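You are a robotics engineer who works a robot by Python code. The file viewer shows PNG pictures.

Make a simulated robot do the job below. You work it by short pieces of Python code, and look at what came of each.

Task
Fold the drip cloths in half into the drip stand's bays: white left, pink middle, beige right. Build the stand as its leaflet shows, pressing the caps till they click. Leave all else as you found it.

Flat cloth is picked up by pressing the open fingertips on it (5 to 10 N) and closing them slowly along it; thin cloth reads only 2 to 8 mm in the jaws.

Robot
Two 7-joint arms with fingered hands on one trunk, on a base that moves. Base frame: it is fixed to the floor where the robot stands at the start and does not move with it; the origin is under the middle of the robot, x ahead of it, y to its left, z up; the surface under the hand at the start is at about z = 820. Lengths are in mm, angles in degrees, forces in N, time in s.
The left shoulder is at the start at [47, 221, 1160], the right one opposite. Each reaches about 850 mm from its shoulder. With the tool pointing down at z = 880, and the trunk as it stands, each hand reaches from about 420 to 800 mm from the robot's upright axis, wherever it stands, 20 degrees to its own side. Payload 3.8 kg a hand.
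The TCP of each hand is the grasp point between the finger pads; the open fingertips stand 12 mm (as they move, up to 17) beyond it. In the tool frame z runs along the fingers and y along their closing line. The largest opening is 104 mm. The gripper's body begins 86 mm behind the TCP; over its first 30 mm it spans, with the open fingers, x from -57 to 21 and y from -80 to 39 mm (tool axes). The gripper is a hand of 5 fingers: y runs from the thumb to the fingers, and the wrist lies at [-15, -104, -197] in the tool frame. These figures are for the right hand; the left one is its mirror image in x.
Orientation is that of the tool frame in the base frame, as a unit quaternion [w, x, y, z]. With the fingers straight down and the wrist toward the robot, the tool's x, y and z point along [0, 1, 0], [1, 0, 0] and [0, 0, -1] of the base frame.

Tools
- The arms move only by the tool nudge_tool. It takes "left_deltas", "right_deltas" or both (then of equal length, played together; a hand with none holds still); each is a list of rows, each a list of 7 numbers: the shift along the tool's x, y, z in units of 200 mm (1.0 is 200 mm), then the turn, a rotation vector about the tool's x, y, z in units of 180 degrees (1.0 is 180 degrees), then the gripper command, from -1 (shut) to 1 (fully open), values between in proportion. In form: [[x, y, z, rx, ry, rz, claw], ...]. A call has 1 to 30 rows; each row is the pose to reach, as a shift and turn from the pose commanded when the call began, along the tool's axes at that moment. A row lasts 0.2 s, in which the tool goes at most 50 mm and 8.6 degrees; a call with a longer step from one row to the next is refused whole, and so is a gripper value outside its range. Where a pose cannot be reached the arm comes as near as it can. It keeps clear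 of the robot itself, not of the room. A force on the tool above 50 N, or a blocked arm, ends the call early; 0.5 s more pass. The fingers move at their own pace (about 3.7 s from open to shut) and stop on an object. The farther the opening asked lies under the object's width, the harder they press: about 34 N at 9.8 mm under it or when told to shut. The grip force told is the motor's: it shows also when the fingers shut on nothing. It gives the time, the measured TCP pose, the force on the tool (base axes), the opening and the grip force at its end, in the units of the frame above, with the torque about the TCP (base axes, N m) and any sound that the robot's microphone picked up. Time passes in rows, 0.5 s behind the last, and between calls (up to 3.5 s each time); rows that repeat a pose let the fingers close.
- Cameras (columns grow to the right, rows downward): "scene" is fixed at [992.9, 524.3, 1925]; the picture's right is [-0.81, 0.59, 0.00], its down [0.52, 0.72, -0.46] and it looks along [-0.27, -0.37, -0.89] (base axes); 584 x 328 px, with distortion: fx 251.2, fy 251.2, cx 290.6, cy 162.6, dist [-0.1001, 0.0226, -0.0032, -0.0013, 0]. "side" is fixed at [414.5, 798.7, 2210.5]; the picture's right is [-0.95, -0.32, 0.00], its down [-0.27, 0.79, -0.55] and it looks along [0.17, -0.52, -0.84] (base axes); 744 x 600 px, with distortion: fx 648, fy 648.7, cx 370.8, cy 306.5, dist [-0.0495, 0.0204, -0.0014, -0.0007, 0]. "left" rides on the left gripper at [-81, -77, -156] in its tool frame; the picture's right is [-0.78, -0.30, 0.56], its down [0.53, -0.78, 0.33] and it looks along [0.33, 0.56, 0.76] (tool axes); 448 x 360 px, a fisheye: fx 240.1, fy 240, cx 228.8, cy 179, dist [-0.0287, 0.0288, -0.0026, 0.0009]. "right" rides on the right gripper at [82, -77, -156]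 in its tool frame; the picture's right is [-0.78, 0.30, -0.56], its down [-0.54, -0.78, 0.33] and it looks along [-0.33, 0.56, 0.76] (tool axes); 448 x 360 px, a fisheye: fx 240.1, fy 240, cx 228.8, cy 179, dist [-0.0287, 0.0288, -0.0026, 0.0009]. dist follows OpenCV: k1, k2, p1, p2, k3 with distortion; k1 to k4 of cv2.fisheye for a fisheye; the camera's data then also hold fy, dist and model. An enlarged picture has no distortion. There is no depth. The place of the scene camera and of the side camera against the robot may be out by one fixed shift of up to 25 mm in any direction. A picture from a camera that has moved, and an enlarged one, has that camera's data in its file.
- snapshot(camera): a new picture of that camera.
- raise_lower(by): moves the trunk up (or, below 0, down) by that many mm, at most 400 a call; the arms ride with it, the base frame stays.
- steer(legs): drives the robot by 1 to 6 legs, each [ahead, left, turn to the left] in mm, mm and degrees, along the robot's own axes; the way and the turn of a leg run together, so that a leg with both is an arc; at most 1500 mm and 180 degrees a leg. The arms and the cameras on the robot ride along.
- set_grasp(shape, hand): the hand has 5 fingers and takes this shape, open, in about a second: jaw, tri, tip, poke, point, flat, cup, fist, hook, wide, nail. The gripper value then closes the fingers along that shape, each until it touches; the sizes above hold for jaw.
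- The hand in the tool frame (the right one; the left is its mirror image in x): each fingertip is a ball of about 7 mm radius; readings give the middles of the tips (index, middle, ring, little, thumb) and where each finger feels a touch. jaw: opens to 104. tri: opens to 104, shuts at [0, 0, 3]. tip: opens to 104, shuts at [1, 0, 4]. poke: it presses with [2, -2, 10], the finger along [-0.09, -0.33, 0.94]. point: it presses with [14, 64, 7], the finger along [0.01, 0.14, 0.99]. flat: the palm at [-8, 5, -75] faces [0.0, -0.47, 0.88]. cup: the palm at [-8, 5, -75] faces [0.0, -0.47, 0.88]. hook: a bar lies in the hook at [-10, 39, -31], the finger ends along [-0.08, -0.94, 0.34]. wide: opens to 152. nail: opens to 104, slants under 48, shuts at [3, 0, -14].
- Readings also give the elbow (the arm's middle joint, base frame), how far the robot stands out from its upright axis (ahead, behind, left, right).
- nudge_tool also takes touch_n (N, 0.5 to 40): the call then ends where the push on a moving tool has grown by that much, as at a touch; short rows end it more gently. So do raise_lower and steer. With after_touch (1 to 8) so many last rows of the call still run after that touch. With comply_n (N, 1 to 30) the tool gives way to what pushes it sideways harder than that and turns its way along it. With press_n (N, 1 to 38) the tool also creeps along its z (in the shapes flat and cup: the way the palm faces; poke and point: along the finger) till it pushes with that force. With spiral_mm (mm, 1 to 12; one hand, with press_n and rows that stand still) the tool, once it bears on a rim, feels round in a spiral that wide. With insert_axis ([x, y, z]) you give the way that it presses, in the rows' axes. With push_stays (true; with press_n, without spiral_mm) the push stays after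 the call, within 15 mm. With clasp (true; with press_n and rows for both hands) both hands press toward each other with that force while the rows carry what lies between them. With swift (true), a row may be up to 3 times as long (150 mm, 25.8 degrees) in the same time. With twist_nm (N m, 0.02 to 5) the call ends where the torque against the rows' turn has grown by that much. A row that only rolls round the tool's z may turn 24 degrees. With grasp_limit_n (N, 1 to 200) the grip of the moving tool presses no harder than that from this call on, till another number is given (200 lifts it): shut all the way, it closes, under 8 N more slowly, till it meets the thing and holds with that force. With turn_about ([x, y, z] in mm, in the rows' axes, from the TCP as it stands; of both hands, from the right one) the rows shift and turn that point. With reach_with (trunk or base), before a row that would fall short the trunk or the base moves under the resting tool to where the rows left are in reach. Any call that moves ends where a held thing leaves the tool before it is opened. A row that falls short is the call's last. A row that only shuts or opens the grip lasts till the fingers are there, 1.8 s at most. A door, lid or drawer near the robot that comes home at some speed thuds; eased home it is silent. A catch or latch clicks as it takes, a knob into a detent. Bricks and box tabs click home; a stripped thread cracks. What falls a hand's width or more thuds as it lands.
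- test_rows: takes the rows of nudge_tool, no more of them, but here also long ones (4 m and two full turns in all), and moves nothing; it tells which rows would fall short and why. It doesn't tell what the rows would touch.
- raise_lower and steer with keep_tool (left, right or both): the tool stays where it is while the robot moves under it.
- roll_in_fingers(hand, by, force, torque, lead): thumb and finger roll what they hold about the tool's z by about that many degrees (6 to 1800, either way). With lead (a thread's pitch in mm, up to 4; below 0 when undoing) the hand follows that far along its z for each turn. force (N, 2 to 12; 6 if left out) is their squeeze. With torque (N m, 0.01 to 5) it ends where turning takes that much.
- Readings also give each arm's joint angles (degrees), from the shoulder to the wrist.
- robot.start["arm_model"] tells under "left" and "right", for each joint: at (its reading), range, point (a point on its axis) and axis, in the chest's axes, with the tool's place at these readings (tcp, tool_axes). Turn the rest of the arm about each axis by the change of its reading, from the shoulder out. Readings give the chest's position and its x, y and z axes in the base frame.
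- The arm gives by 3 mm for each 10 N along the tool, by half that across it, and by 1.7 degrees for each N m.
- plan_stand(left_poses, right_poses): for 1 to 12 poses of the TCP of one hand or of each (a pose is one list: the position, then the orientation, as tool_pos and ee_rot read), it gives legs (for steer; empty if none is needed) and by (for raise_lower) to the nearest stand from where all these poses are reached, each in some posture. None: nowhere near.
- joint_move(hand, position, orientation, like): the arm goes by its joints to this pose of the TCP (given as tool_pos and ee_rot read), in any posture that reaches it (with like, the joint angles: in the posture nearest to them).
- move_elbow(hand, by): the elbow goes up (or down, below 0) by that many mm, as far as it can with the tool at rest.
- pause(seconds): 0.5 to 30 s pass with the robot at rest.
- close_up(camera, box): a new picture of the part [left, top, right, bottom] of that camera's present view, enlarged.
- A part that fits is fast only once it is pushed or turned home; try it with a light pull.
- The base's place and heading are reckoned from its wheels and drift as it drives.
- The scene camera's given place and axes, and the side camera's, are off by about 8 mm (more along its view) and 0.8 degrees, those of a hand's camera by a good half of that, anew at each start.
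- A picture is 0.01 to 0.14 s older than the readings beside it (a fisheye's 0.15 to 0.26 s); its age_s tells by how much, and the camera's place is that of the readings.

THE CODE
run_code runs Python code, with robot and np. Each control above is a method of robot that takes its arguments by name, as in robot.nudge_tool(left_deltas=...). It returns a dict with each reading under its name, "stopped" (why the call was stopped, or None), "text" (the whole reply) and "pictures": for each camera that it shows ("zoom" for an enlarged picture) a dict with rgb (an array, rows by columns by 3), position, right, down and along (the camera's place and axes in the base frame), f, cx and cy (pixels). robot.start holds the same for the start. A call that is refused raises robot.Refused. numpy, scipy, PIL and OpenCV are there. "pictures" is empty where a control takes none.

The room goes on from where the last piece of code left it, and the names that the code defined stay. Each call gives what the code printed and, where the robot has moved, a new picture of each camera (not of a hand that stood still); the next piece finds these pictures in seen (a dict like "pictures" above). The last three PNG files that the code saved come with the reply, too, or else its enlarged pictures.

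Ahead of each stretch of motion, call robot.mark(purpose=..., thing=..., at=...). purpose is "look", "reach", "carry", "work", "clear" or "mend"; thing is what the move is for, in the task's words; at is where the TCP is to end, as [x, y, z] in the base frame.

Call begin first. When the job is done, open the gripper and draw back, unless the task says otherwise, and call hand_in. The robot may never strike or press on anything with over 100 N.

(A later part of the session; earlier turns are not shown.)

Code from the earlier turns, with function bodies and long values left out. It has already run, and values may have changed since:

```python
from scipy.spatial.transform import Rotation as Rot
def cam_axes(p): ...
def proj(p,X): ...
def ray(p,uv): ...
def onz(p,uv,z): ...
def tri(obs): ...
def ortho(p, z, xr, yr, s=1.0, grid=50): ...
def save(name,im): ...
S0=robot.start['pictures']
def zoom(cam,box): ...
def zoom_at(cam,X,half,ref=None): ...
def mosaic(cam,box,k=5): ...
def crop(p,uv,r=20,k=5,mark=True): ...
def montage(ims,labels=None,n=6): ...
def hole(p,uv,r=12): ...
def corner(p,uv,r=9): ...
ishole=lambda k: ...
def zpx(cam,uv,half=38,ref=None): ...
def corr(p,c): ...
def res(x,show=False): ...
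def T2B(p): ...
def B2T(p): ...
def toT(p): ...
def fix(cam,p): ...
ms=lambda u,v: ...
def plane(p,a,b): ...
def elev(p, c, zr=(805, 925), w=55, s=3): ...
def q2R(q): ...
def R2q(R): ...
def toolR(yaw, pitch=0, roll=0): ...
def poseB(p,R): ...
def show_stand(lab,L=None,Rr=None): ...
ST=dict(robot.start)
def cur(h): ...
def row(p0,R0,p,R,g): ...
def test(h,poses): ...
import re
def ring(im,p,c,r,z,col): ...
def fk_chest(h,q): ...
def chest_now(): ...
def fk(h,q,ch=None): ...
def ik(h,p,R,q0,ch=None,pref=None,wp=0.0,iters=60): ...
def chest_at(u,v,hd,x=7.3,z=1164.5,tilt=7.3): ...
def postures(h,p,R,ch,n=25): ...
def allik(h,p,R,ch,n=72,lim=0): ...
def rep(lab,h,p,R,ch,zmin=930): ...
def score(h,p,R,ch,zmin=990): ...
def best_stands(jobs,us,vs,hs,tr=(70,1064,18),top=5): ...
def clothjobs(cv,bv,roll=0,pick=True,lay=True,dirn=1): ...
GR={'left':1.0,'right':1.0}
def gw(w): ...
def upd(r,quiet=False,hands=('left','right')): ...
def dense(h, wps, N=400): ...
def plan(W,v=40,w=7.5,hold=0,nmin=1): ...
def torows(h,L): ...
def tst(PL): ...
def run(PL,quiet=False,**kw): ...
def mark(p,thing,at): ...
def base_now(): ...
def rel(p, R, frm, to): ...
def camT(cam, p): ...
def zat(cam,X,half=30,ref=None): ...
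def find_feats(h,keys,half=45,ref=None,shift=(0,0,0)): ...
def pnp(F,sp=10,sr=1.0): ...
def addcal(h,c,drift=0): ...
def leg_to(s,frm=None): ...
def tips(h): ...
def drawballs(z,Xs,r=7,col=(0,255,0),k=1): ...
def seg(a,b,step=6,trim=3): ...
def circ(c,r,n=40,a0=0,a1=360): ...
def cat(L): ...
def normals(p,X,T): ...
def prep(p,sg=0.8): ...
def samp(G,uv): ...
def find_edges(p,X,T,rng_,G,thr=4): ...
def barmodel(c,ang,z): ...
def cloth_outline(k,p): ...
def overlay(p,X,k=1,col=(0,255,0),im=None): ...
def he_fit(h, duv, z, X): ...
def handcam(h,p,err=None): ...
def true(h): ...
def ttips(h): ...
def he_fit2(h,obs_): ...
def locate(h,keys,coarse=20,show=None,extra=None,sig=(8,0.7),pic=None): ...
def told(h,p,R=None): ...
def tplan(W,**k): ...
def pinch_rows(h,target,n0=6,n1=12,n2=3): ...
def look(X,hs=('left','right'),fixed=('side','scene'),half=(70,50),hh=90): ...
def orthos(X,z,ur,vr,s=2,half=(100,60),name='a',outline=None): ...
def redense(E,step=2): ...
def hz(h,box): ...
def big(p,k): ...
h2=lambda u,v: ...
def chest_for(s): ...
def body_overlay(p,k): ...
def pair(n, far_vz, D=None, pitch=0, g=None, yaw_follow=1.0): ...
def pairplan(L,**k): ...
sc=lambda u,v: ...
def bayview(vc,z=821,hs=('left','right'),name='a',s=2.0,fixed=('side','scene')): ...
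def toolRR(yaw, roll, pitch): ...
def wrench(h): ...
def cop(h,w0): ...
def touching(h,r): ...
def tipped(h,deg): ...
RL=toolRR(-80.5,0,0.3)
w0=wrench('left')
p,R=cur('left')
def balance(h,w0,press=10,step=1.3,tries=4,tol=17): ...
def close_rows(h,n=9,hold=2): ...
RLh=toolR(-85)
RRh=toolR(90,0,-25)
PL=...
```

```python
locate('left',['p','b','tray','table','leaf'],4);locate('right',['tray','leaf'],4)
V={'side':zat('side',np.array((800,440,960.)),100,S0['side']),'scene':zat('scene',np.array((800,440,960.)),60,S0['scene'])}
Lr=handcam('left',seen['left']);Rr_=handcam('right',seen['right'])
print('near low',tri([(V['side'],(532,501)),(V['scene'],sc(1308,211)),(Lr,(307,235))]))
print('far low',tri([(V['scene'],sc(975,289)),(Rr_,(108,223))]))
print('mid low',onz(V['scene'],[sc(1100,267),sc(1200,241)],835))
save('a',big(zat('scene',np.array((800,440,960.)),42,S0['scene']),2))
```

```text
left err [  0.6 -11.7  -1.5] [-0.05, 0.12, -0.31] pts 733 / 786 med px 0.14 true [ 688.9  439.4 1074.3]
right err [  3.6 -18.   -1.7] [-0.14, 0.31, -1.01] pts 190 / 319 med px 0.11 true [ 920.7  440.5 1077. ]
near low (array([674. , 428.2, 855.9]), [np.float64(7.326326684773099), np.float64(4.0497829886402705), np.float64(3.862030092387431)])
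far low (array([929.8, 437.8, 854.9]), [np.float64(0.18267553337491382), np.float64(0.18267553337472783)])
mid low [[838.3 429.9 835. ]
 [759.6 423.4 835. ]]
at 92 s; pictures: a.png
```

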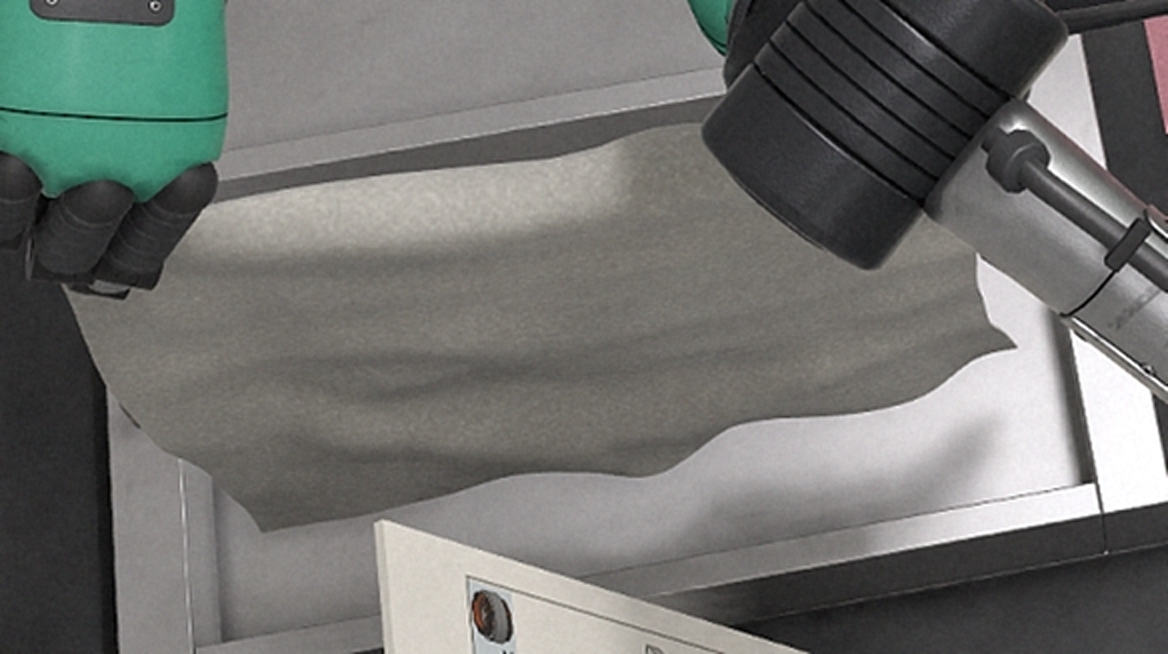

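```python
mark('work','white drip cloth',(689,373,835))
def two(L,un=689.5,uf=920,RL=None,RR=None,g=None,dz=0,dv=0):
    RL=toolR(-87) if RL is None else RL;RR=toolR(90,0,-25) if RR is None else RR
    return {'left':[((un,v,z),RL,g) for v,z in L],'right':[((uf,v+dv,z+dz),RR,g) for v,z in L]}
PL=tplan(two([(345,1062),(324,1052)]),v=18,hold=2)
if tst(PL): run(PL,quiet=True)
PL=tplan(two([(338,1040),(378,1010),(425,968),(466,922)]),v=13,hold=2)
if tst(PL): run(PL)
locate('left',['p','b','tray','table','leaf'],3);locate('right',['tray','leaf'],3)
bayview(393.5);look((800,400,860),half=(75,42),hh=140,hs=())
```

```text
test 10 rows: every row is in reach
test 18 rows: every row is in reach
t 99.5 stopped None base [180.7 397.4] 12.3
  left [688.2 478.4 923.8] yaw -86.9 z [-0.001, 0.006, -1.0] F [-0.3 -0.7 -0.8] w 9.3 gf 11.9 q [114, 29, -89, 88, 122, -68, -44] el [ 453.  801. 1088.]
  right [916.7 484.1 923.4] yaw 90.9 z [0.425, 0.006, -0.905] F [-5.1 -0.3 -0.7] w 4.2 gf 5.2 q [112, 25, -90, 58, 107, -53, -57] el [ 599.  164. 1077.]
left err [  1.5 -10.5  -1.2] [0.0, -0.02, -0.21] pts 690 / 733 med px 0.19 true [689.8 467.9 922.6]
right err [  4.7 -17.1  -1.5] [0.17, 0.31, -1.07] pts 96 / 184 med px 0.11 true [921.3 467.  921.9]
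at 103 s; pictures: scene, right, left, side, a.png, v1.png
```

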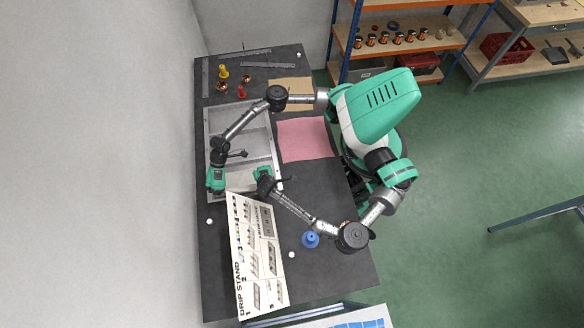

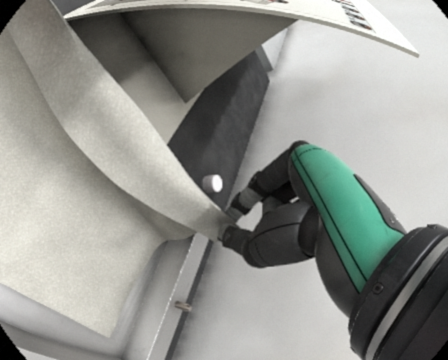

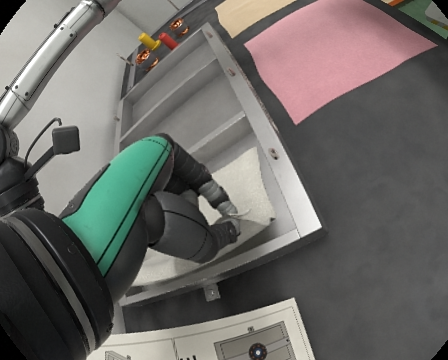

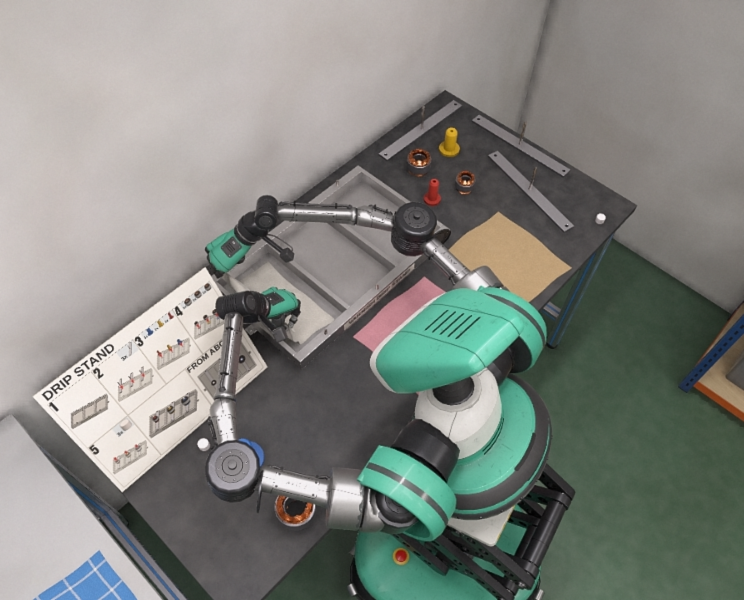

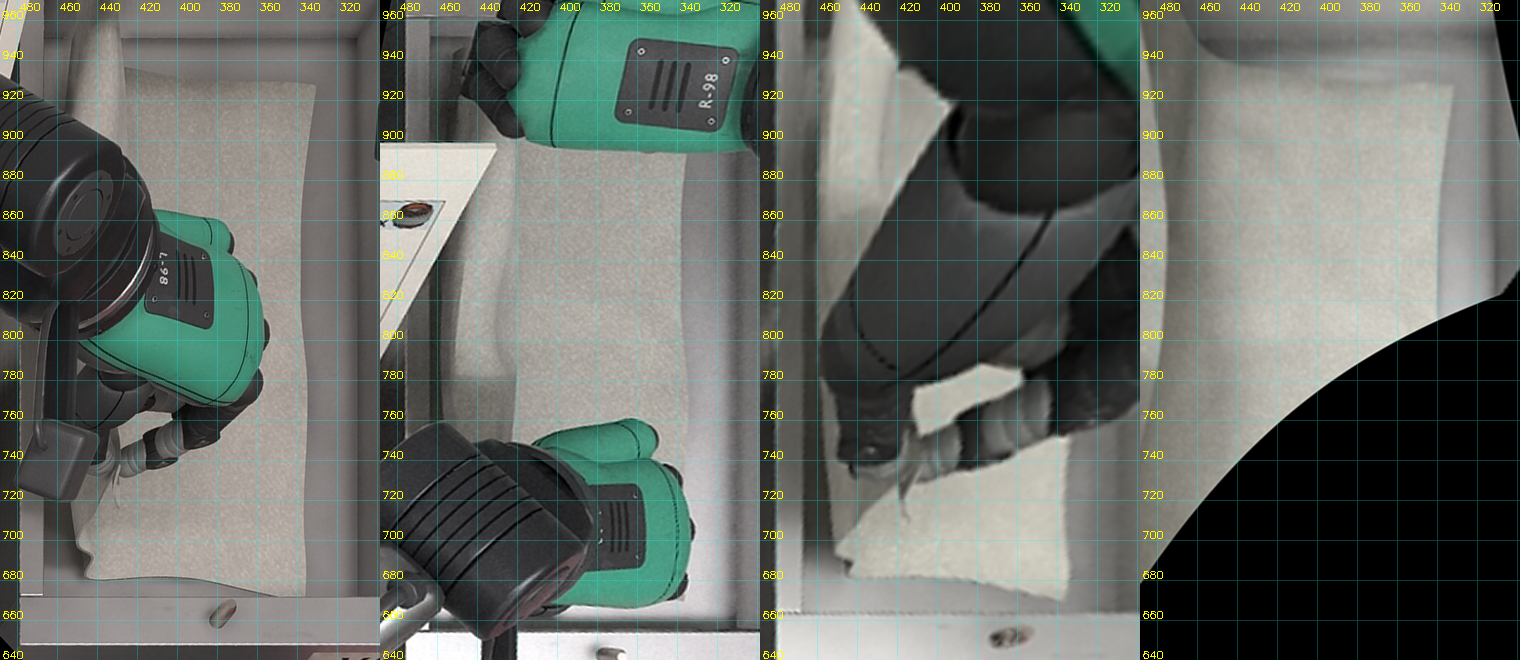

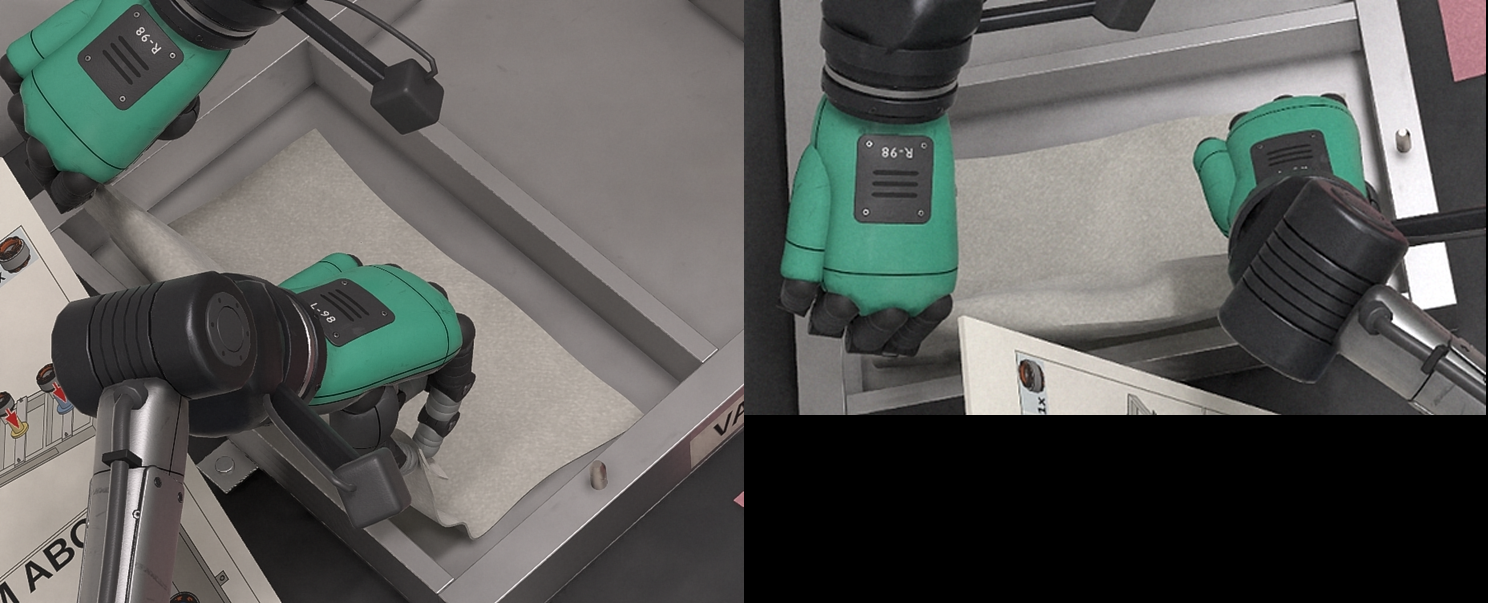

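```python
PL=tplan(two([(435,912),(402,888),(384,860),(378,839)],un=685,uf=919),v=13,hold=2)
if tst(PL): run(PL)
locate('left',['p','b','tray','table','leaf'],3);locate('right',['tray','leaf'],3)
bayview(393.5,z=824);look((800,390,840),half=(75,42),hh=100)
```

```text
test 14 rows: every row is in reach
t 107.1 stopped None base [180.7 397.4] 12.3
  left [683.5 387.5 840.5] yaw -86.5 z [0.003, -0.003, -1.0] F [-0.  -0.4 -0.6] w 9.3 gf 12.4 q [108, 18, -94, 86, 114, -55, -38] el [ 485.  750. 1056.]
  right [914.4 394.9 840. ] yaw 90.9 z [0.427, 0.008, -0.904] F [-5.5 -0.6 -1. ] w 4.2 gf 5.4 q [104, 39, -92, 69, 109, -47, -65] el [ 582.   91. 1040.]
left err [  1.3 -10.7  -1.5] [0.06, -0.06, -0.24] pts 519 / 580 med px 0.25 true [684.8 376.8 839. ]
right err [  3.  -18.6  -0.9] [-0.36, 0.14, -1.1] pts 116 / 125 med px 0.23 true [917.4 376.2 839.1]
at 107 s; pictures: scene, right, left, side, a.png, v1.png, v2.png
```

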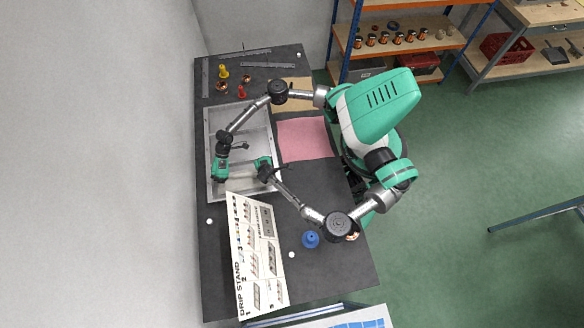

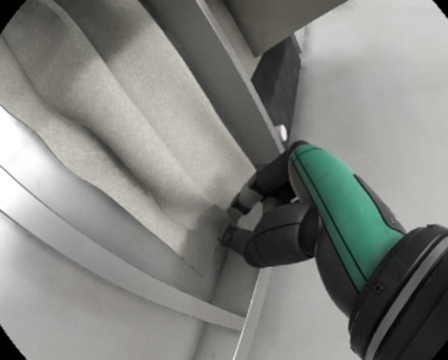

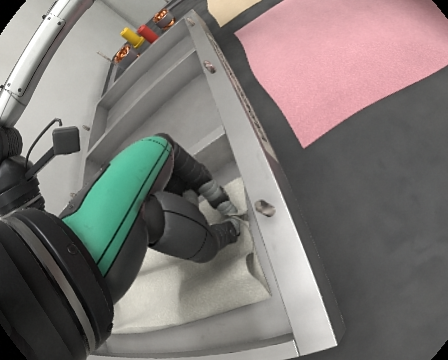

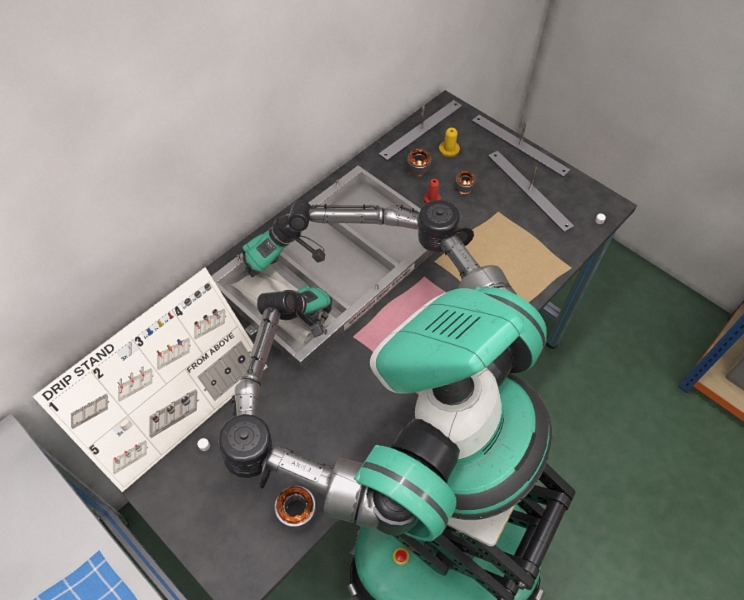

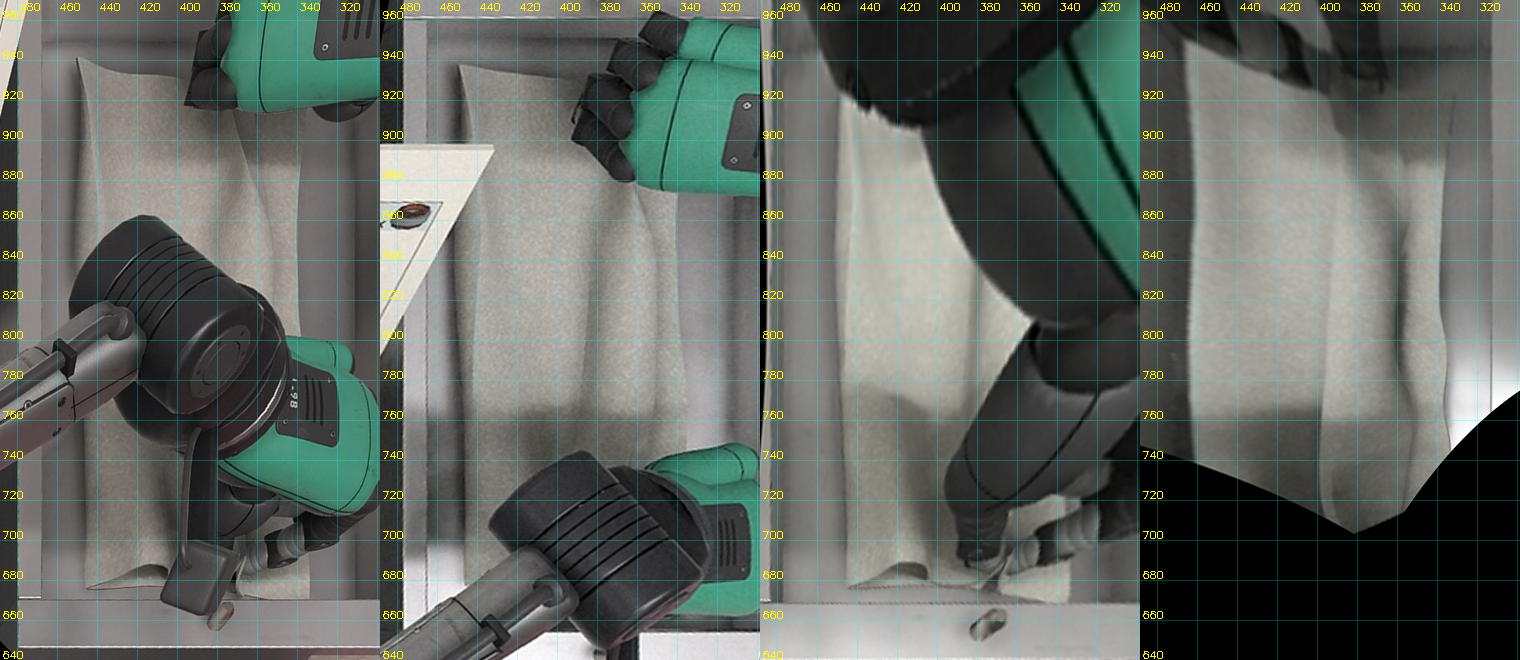

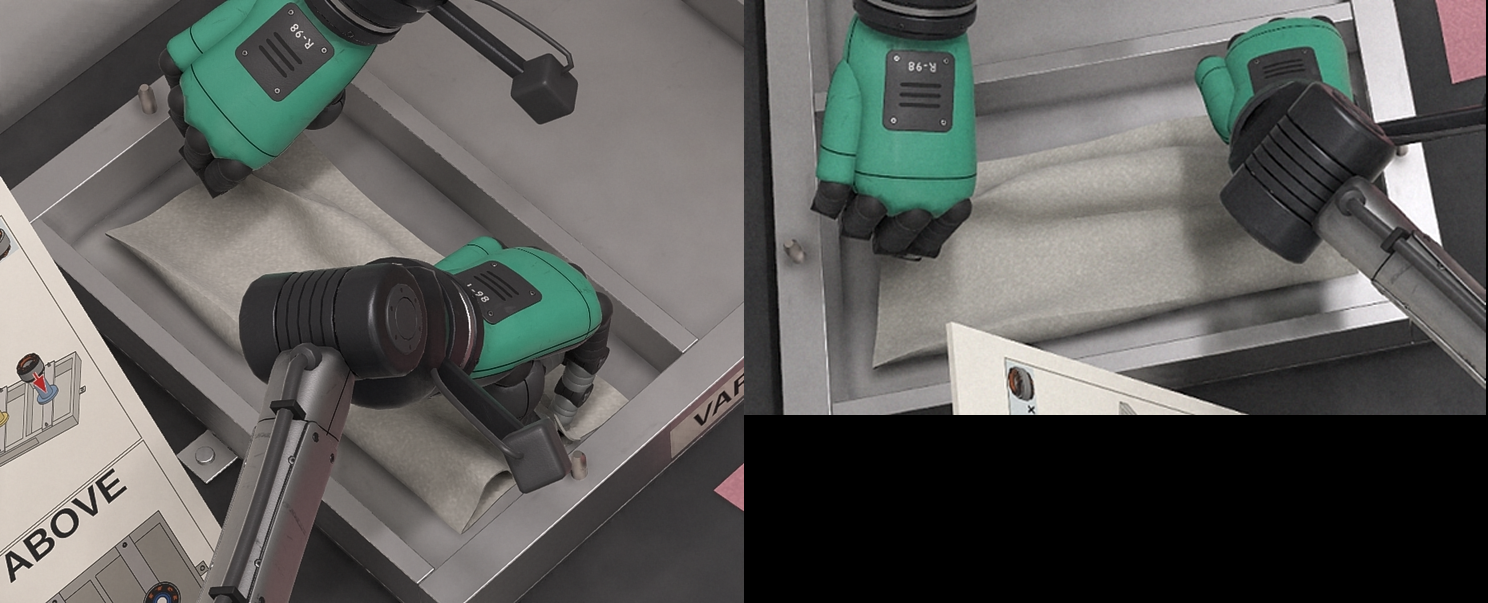

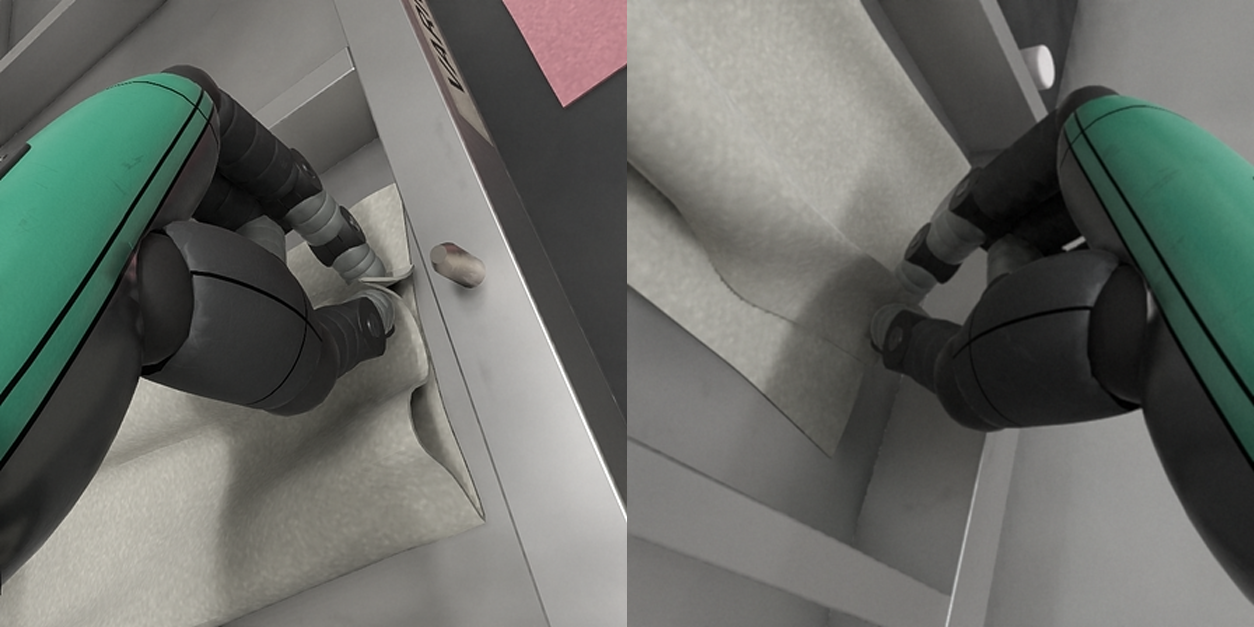

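```python
mark('clear','white drip cloth',(680,376,910))
PL={h:[(*cur(h),float(g)) for g in (gw(14),gw(24),gw(34))] for h in('left','right')}
run(PL,quiet=True)
PL=tplan({'left':[((685,377,870),None,gw(34)),((672,372,915),toolR(-90),gw(34))],'right':[((916,376,870),None,gw(34)),((903,372,915),None,gw(34))]},v=22,hold=1)
run(PL)
locate('left',['p','b','tray','table','leaf'],3);locate('right',['tray','leaf'],3)
bayview(393.5,z=824);look((800,390,840),half=(75,42),hh=140)
```

```text
t 110.9 stopped None base [180.7 397.4] 12.3
  left [670.7 382.7 916. ] yaw -89.6 z [-0.003, -0.003, -1.0] F [-0.1 -0.6 -0.4] w 34.8 gf 0.0 q [114, 17, -90, 86, 120, -63, -37] el [ 483.  746. 1089.]
  right [899.6 390.8 915.9] yaw 90.8 z [0.425, 0.007, -0.905] F [-5.1 -0.4 -1.1] w 32.9 gf 0.1 q [113, 42, -92, 74, 109, -53, -60] el [ 576.   78. 1073.]
left err [  0.2 -10.7  -1.1] [0.1, -0.04, -0.25] pts 603 / 641 med px 0.22 true [670.9 372.  914.9]
right err [  2.5 -18.3  -1. ] [0.14, -0.08, -1.13] pts 221 / 222 med px 0.2 true [902.1 372.6 914.9]
at 111 s; pictures: scene, right, left, side, a.png, v1.png, v2.png
```

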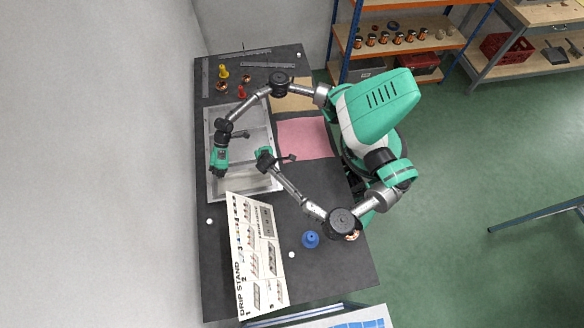

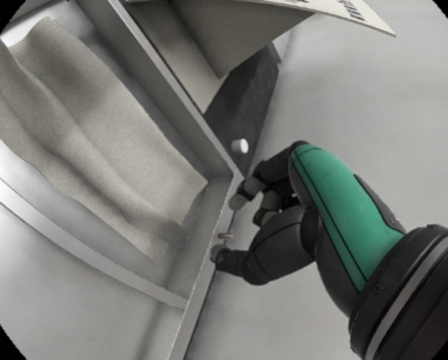

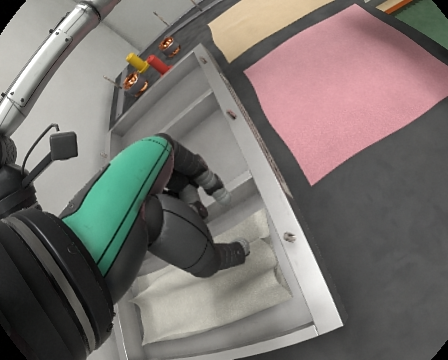

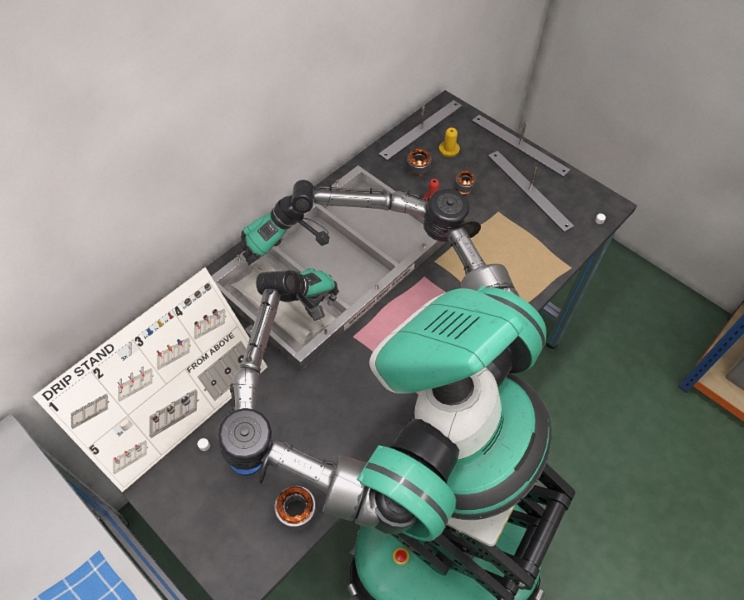

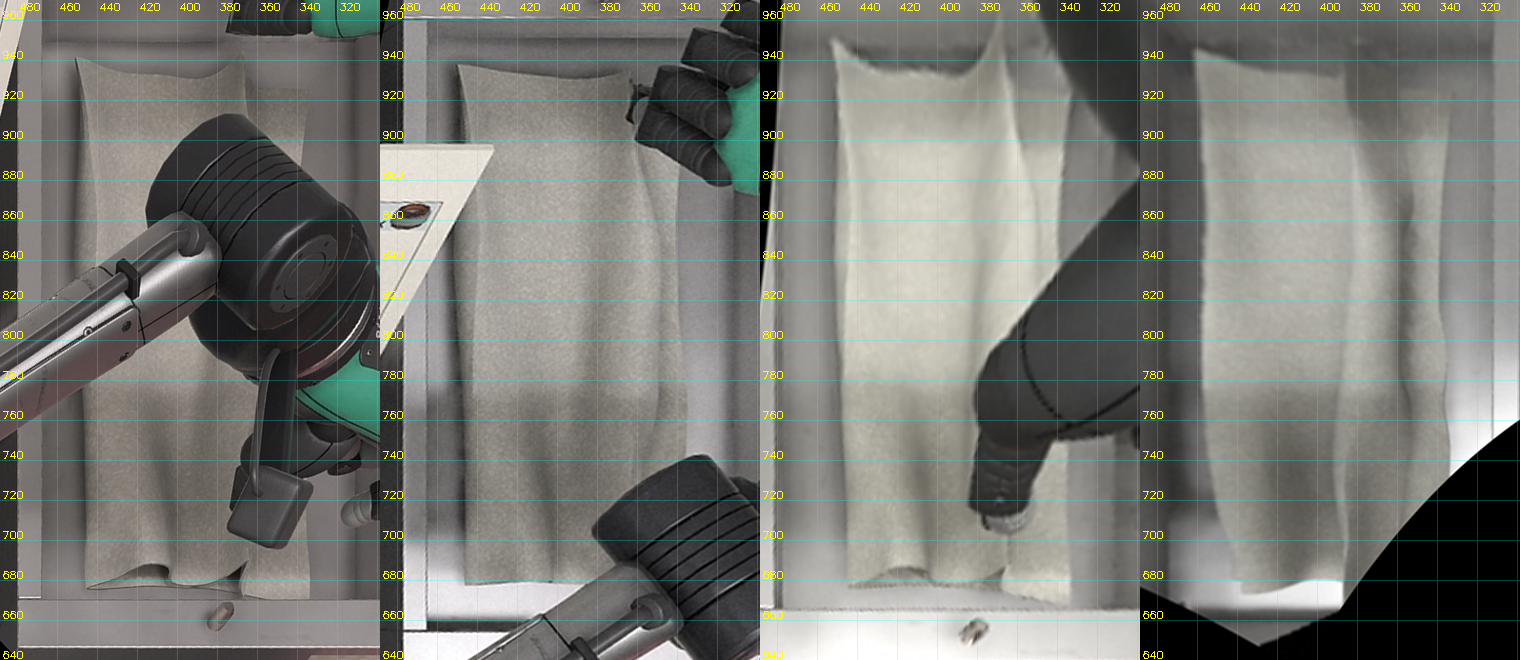

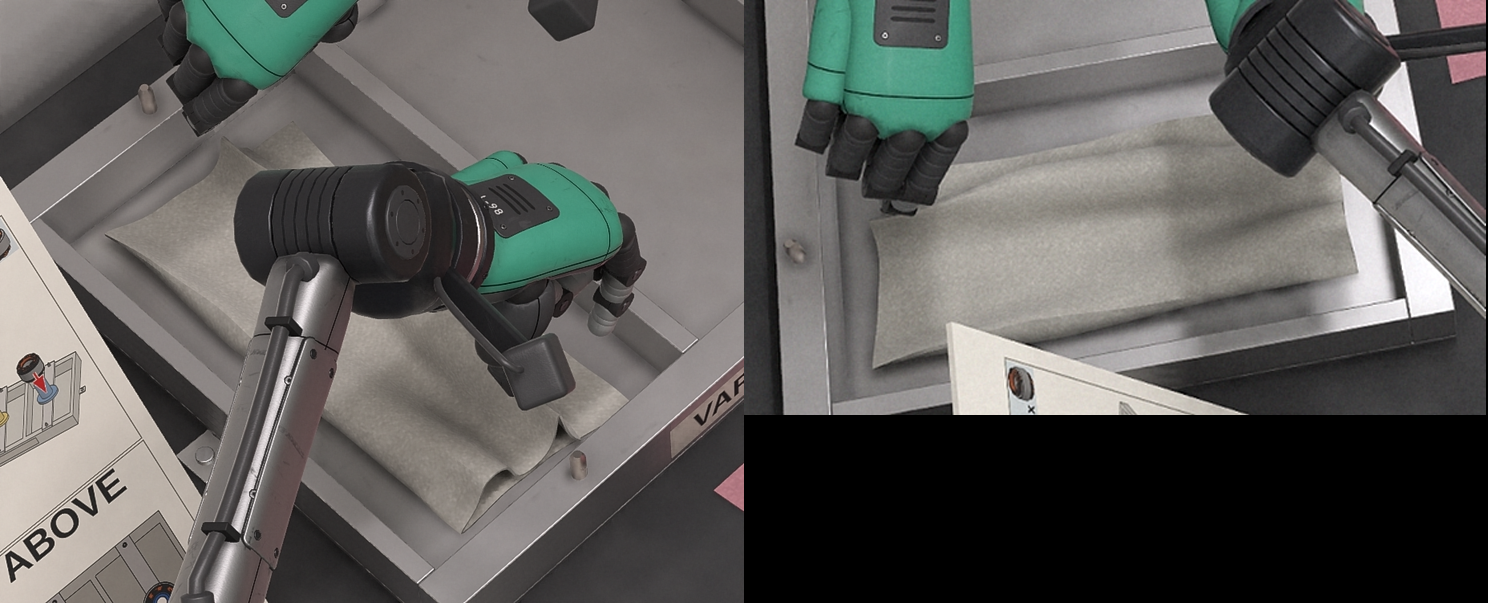

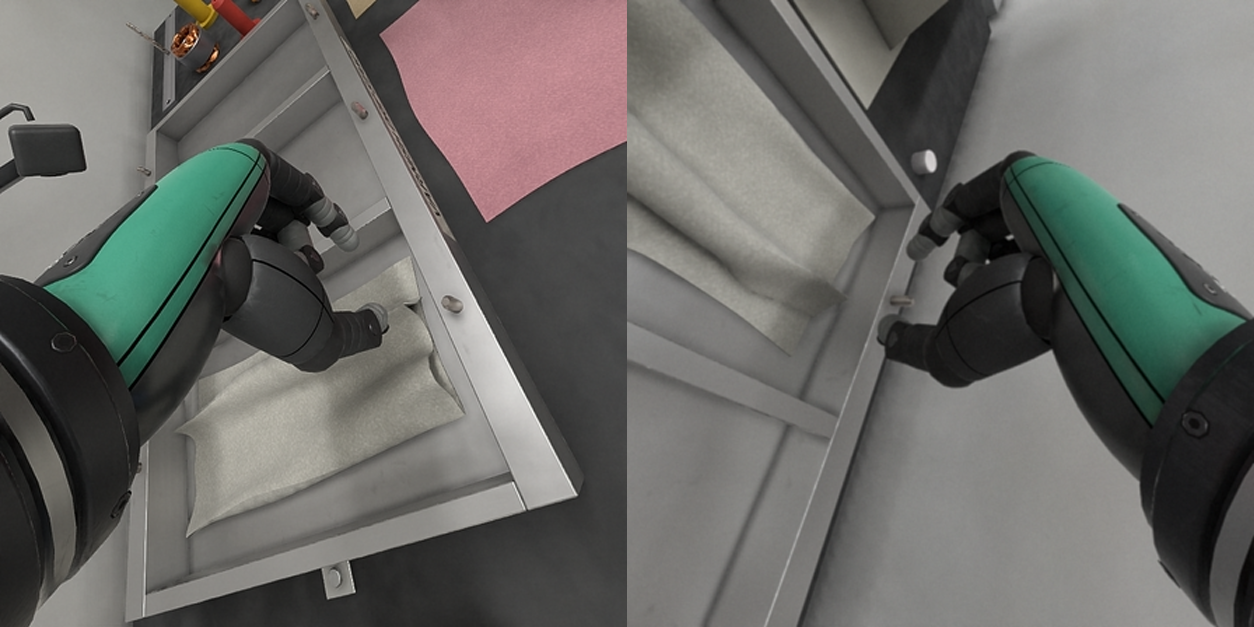

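```python
za=zat('side',np.array((678,390,828.)),24,S0['side']);zb=hz('left',[225,205,300,280]);zc=hz('right',[125,195,205,275]);zd=zat('side',np.array((925,370,828.)),24,S0['side'])
save('a',montage([za['rgb'],zd['rgb'],big(zb,1.35),big(zc,1.35)],n=2))
```

```text
at 111 s; pictures: a.png
```

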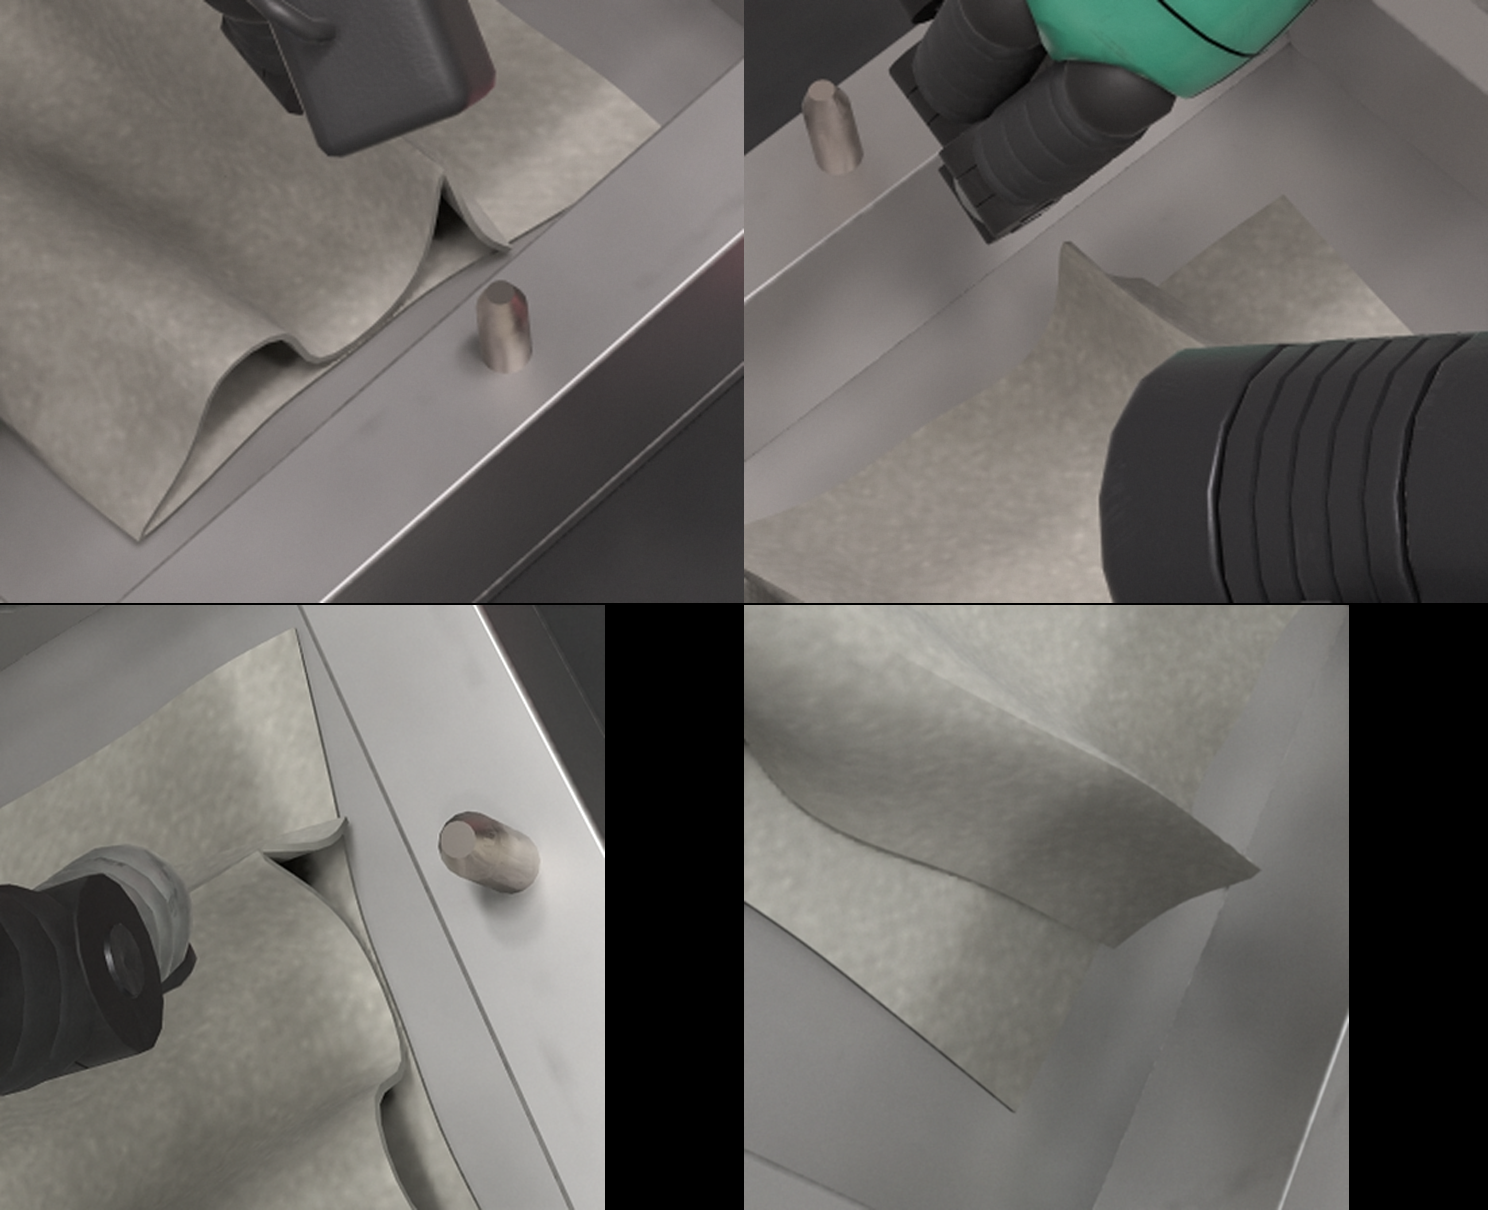

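```python
k=1.35
cn=tri([(za,(443,174)),(zb,(262/k,249/k))]);print('near crest',cn)
print('near tip',tri([(za,(510,248)),(zb,(346/k,215/k))]),onz(za,(510,248),823))
cf=tri([(zd,(323,243)),(zc,(515/k,267/k))]);print('far crest',cf)
print('far tip',tri([(zd,(398,279)),(zc,(372/k,343/k))]))
print('low far',tri([(zd,(540,196)),(zc,(271/k,508/k))]),'low near',onz(zb,(296/k,26/k),820.5),'fold near',onz(za,(141,540),822))
zsc=zat('scene',np.array((804,390,828.)),38,S0['scene']);print(proj(zsc,[cn[0],cf[0]]));save('a',overlay(zsc,np.array([cn[0],cf[0]]),2.4,(255,0,0)))
```

```text
near crest (array([676.9, 375.5, 850.7]), [np.float64(0.3908171952602307), np.float64(0.39081719526025643)])
near tip (array([672.7, 367. , 822.1]), [np.float64(0.5689229834113229), np.float64(0.5689229834112128)]) [[672.2 366.8 823. ]]
far crest (array([929.2, 375.2, 848.3]), [np.float64(1.0198362466883917), np.float64(1.0198362466881306)])
far tip (array([931.9, 361.1, 821.4]), [np.float64(0.9672098777046769), np.float64(0.9672098777045295)])
low far (array([928.3, 331.9, 820. ]), [np.float64(0.8435157530133988), np.float64(0.8435157530134578)]) low near [[668.1 334.5 820.5]] fold near [[676.5 444.8 822. ]]
[[490.8  89.2]
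 [ 84.8 162.5]]
at 111 s; pictures: a.png
```

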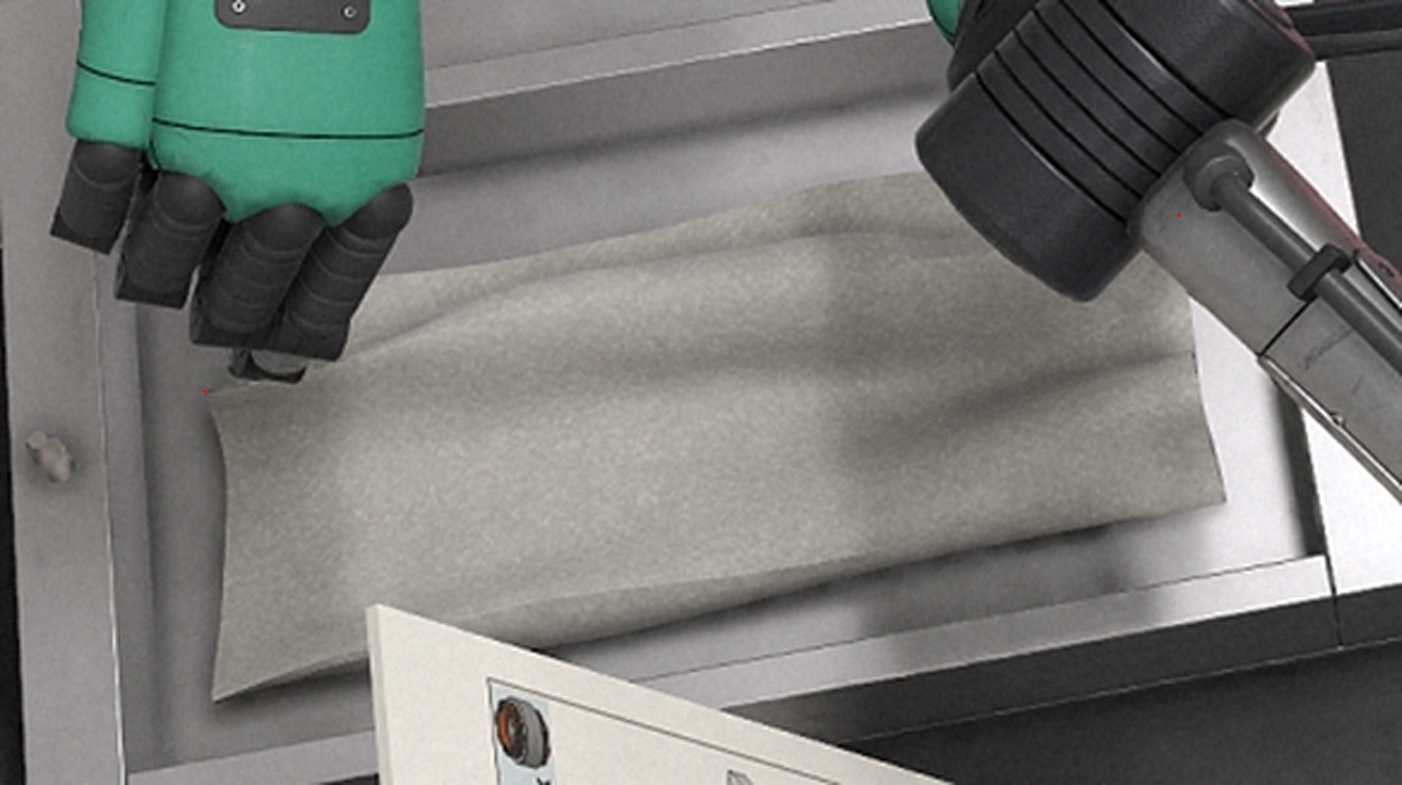

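```python
def tipwp(R,tip,bottom,r=7.5,g=None):
    # TCP pose that puts the underside of the fingertip ball at 'bottom'
    return (np.array(bottom,float)+[0,0,r]-R@np.array(tip,float),R,g)
RL=toolRR(-90,0,-22);RR=toolRR(90,-20,16);tl=(0,24.5,3.5);tr=(0,-30,3.5)
mark('work','white drip cloth',(683,385,835))
Ln=[(683,375,872),(683,375,853),(683,381,846),(683,388,838),(683,393,829),(683,394,825)]
Lf=[(923,374,872),(923,374,851),(923,378,845),(923,384,838),(923,388,829),(923,389,825)]
W={'left':[tipwp(RL,tl,b_,7.5,gw(34)) for b_ in Ln],'right':[tipwp(RR,tr,b_,8.5,gw(44)) for b_ in Lf]}
PL=tplan({h:w[:2] for h,w in W.items()},v=20,w=6)
if tst(PL): run(PL,quiet=True)
PL=tplan({h:w[2:] for h,w in W.items()},v=5,hold=1)
r=run(PL,touch_n=4)
locate('left',['p','b','tray','table','leaf'],0);locate('right',['tray','leaf'],0)
za=zat('side',np.array((678,390,828.)),30,S0['side']);zb=hz('left',[180,160,300,280]);zc=hz('right',[160,180,280,300]);zd=zat('side',np.array((925,380,828.)),30,S0['side'])
save('a',montage([za['rgb'],zd['rgb'],big(zb,1.35),big(zc,1.35)],n=2))
```

```text
test 6 rows: every row is in reach
t 116.3 stopped None base [180.7 397.4] 12.3
  left [682.7 425.9 845.8] yaw -90.0 z [-0.003, 0.374, -0.928] F [ 0.2 -0.7 -0.1] w 34.8 gf 0.1 q [117, 8, -101, 80, 112, -71, -35] el [ 496.  706. 1101.]
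  right [918.4 435.3 846.6] yaw 91.0 z [0.334, 0.262, -0.905] F [ 0.  -0.3  0. ] w 42.4 gf 0.1 q [97, 35, -82, 60, 124, -47, -76] el [ 587.  110. 1012.]
left err [  1.4 -11.   -0.6] [-0.01, -0.15, -0.1] pts 490 / 565 med px 0.22 true [684.2 414.9 845.2]
right err [ -1.1 -18.7  -0.2] [-1.48, 0.05, -0.83] pts 78 / 88 med px 0.13 true [917.2 416.6 846.4]
at 116 s; pictures: scene, right, left, side, a.png
```

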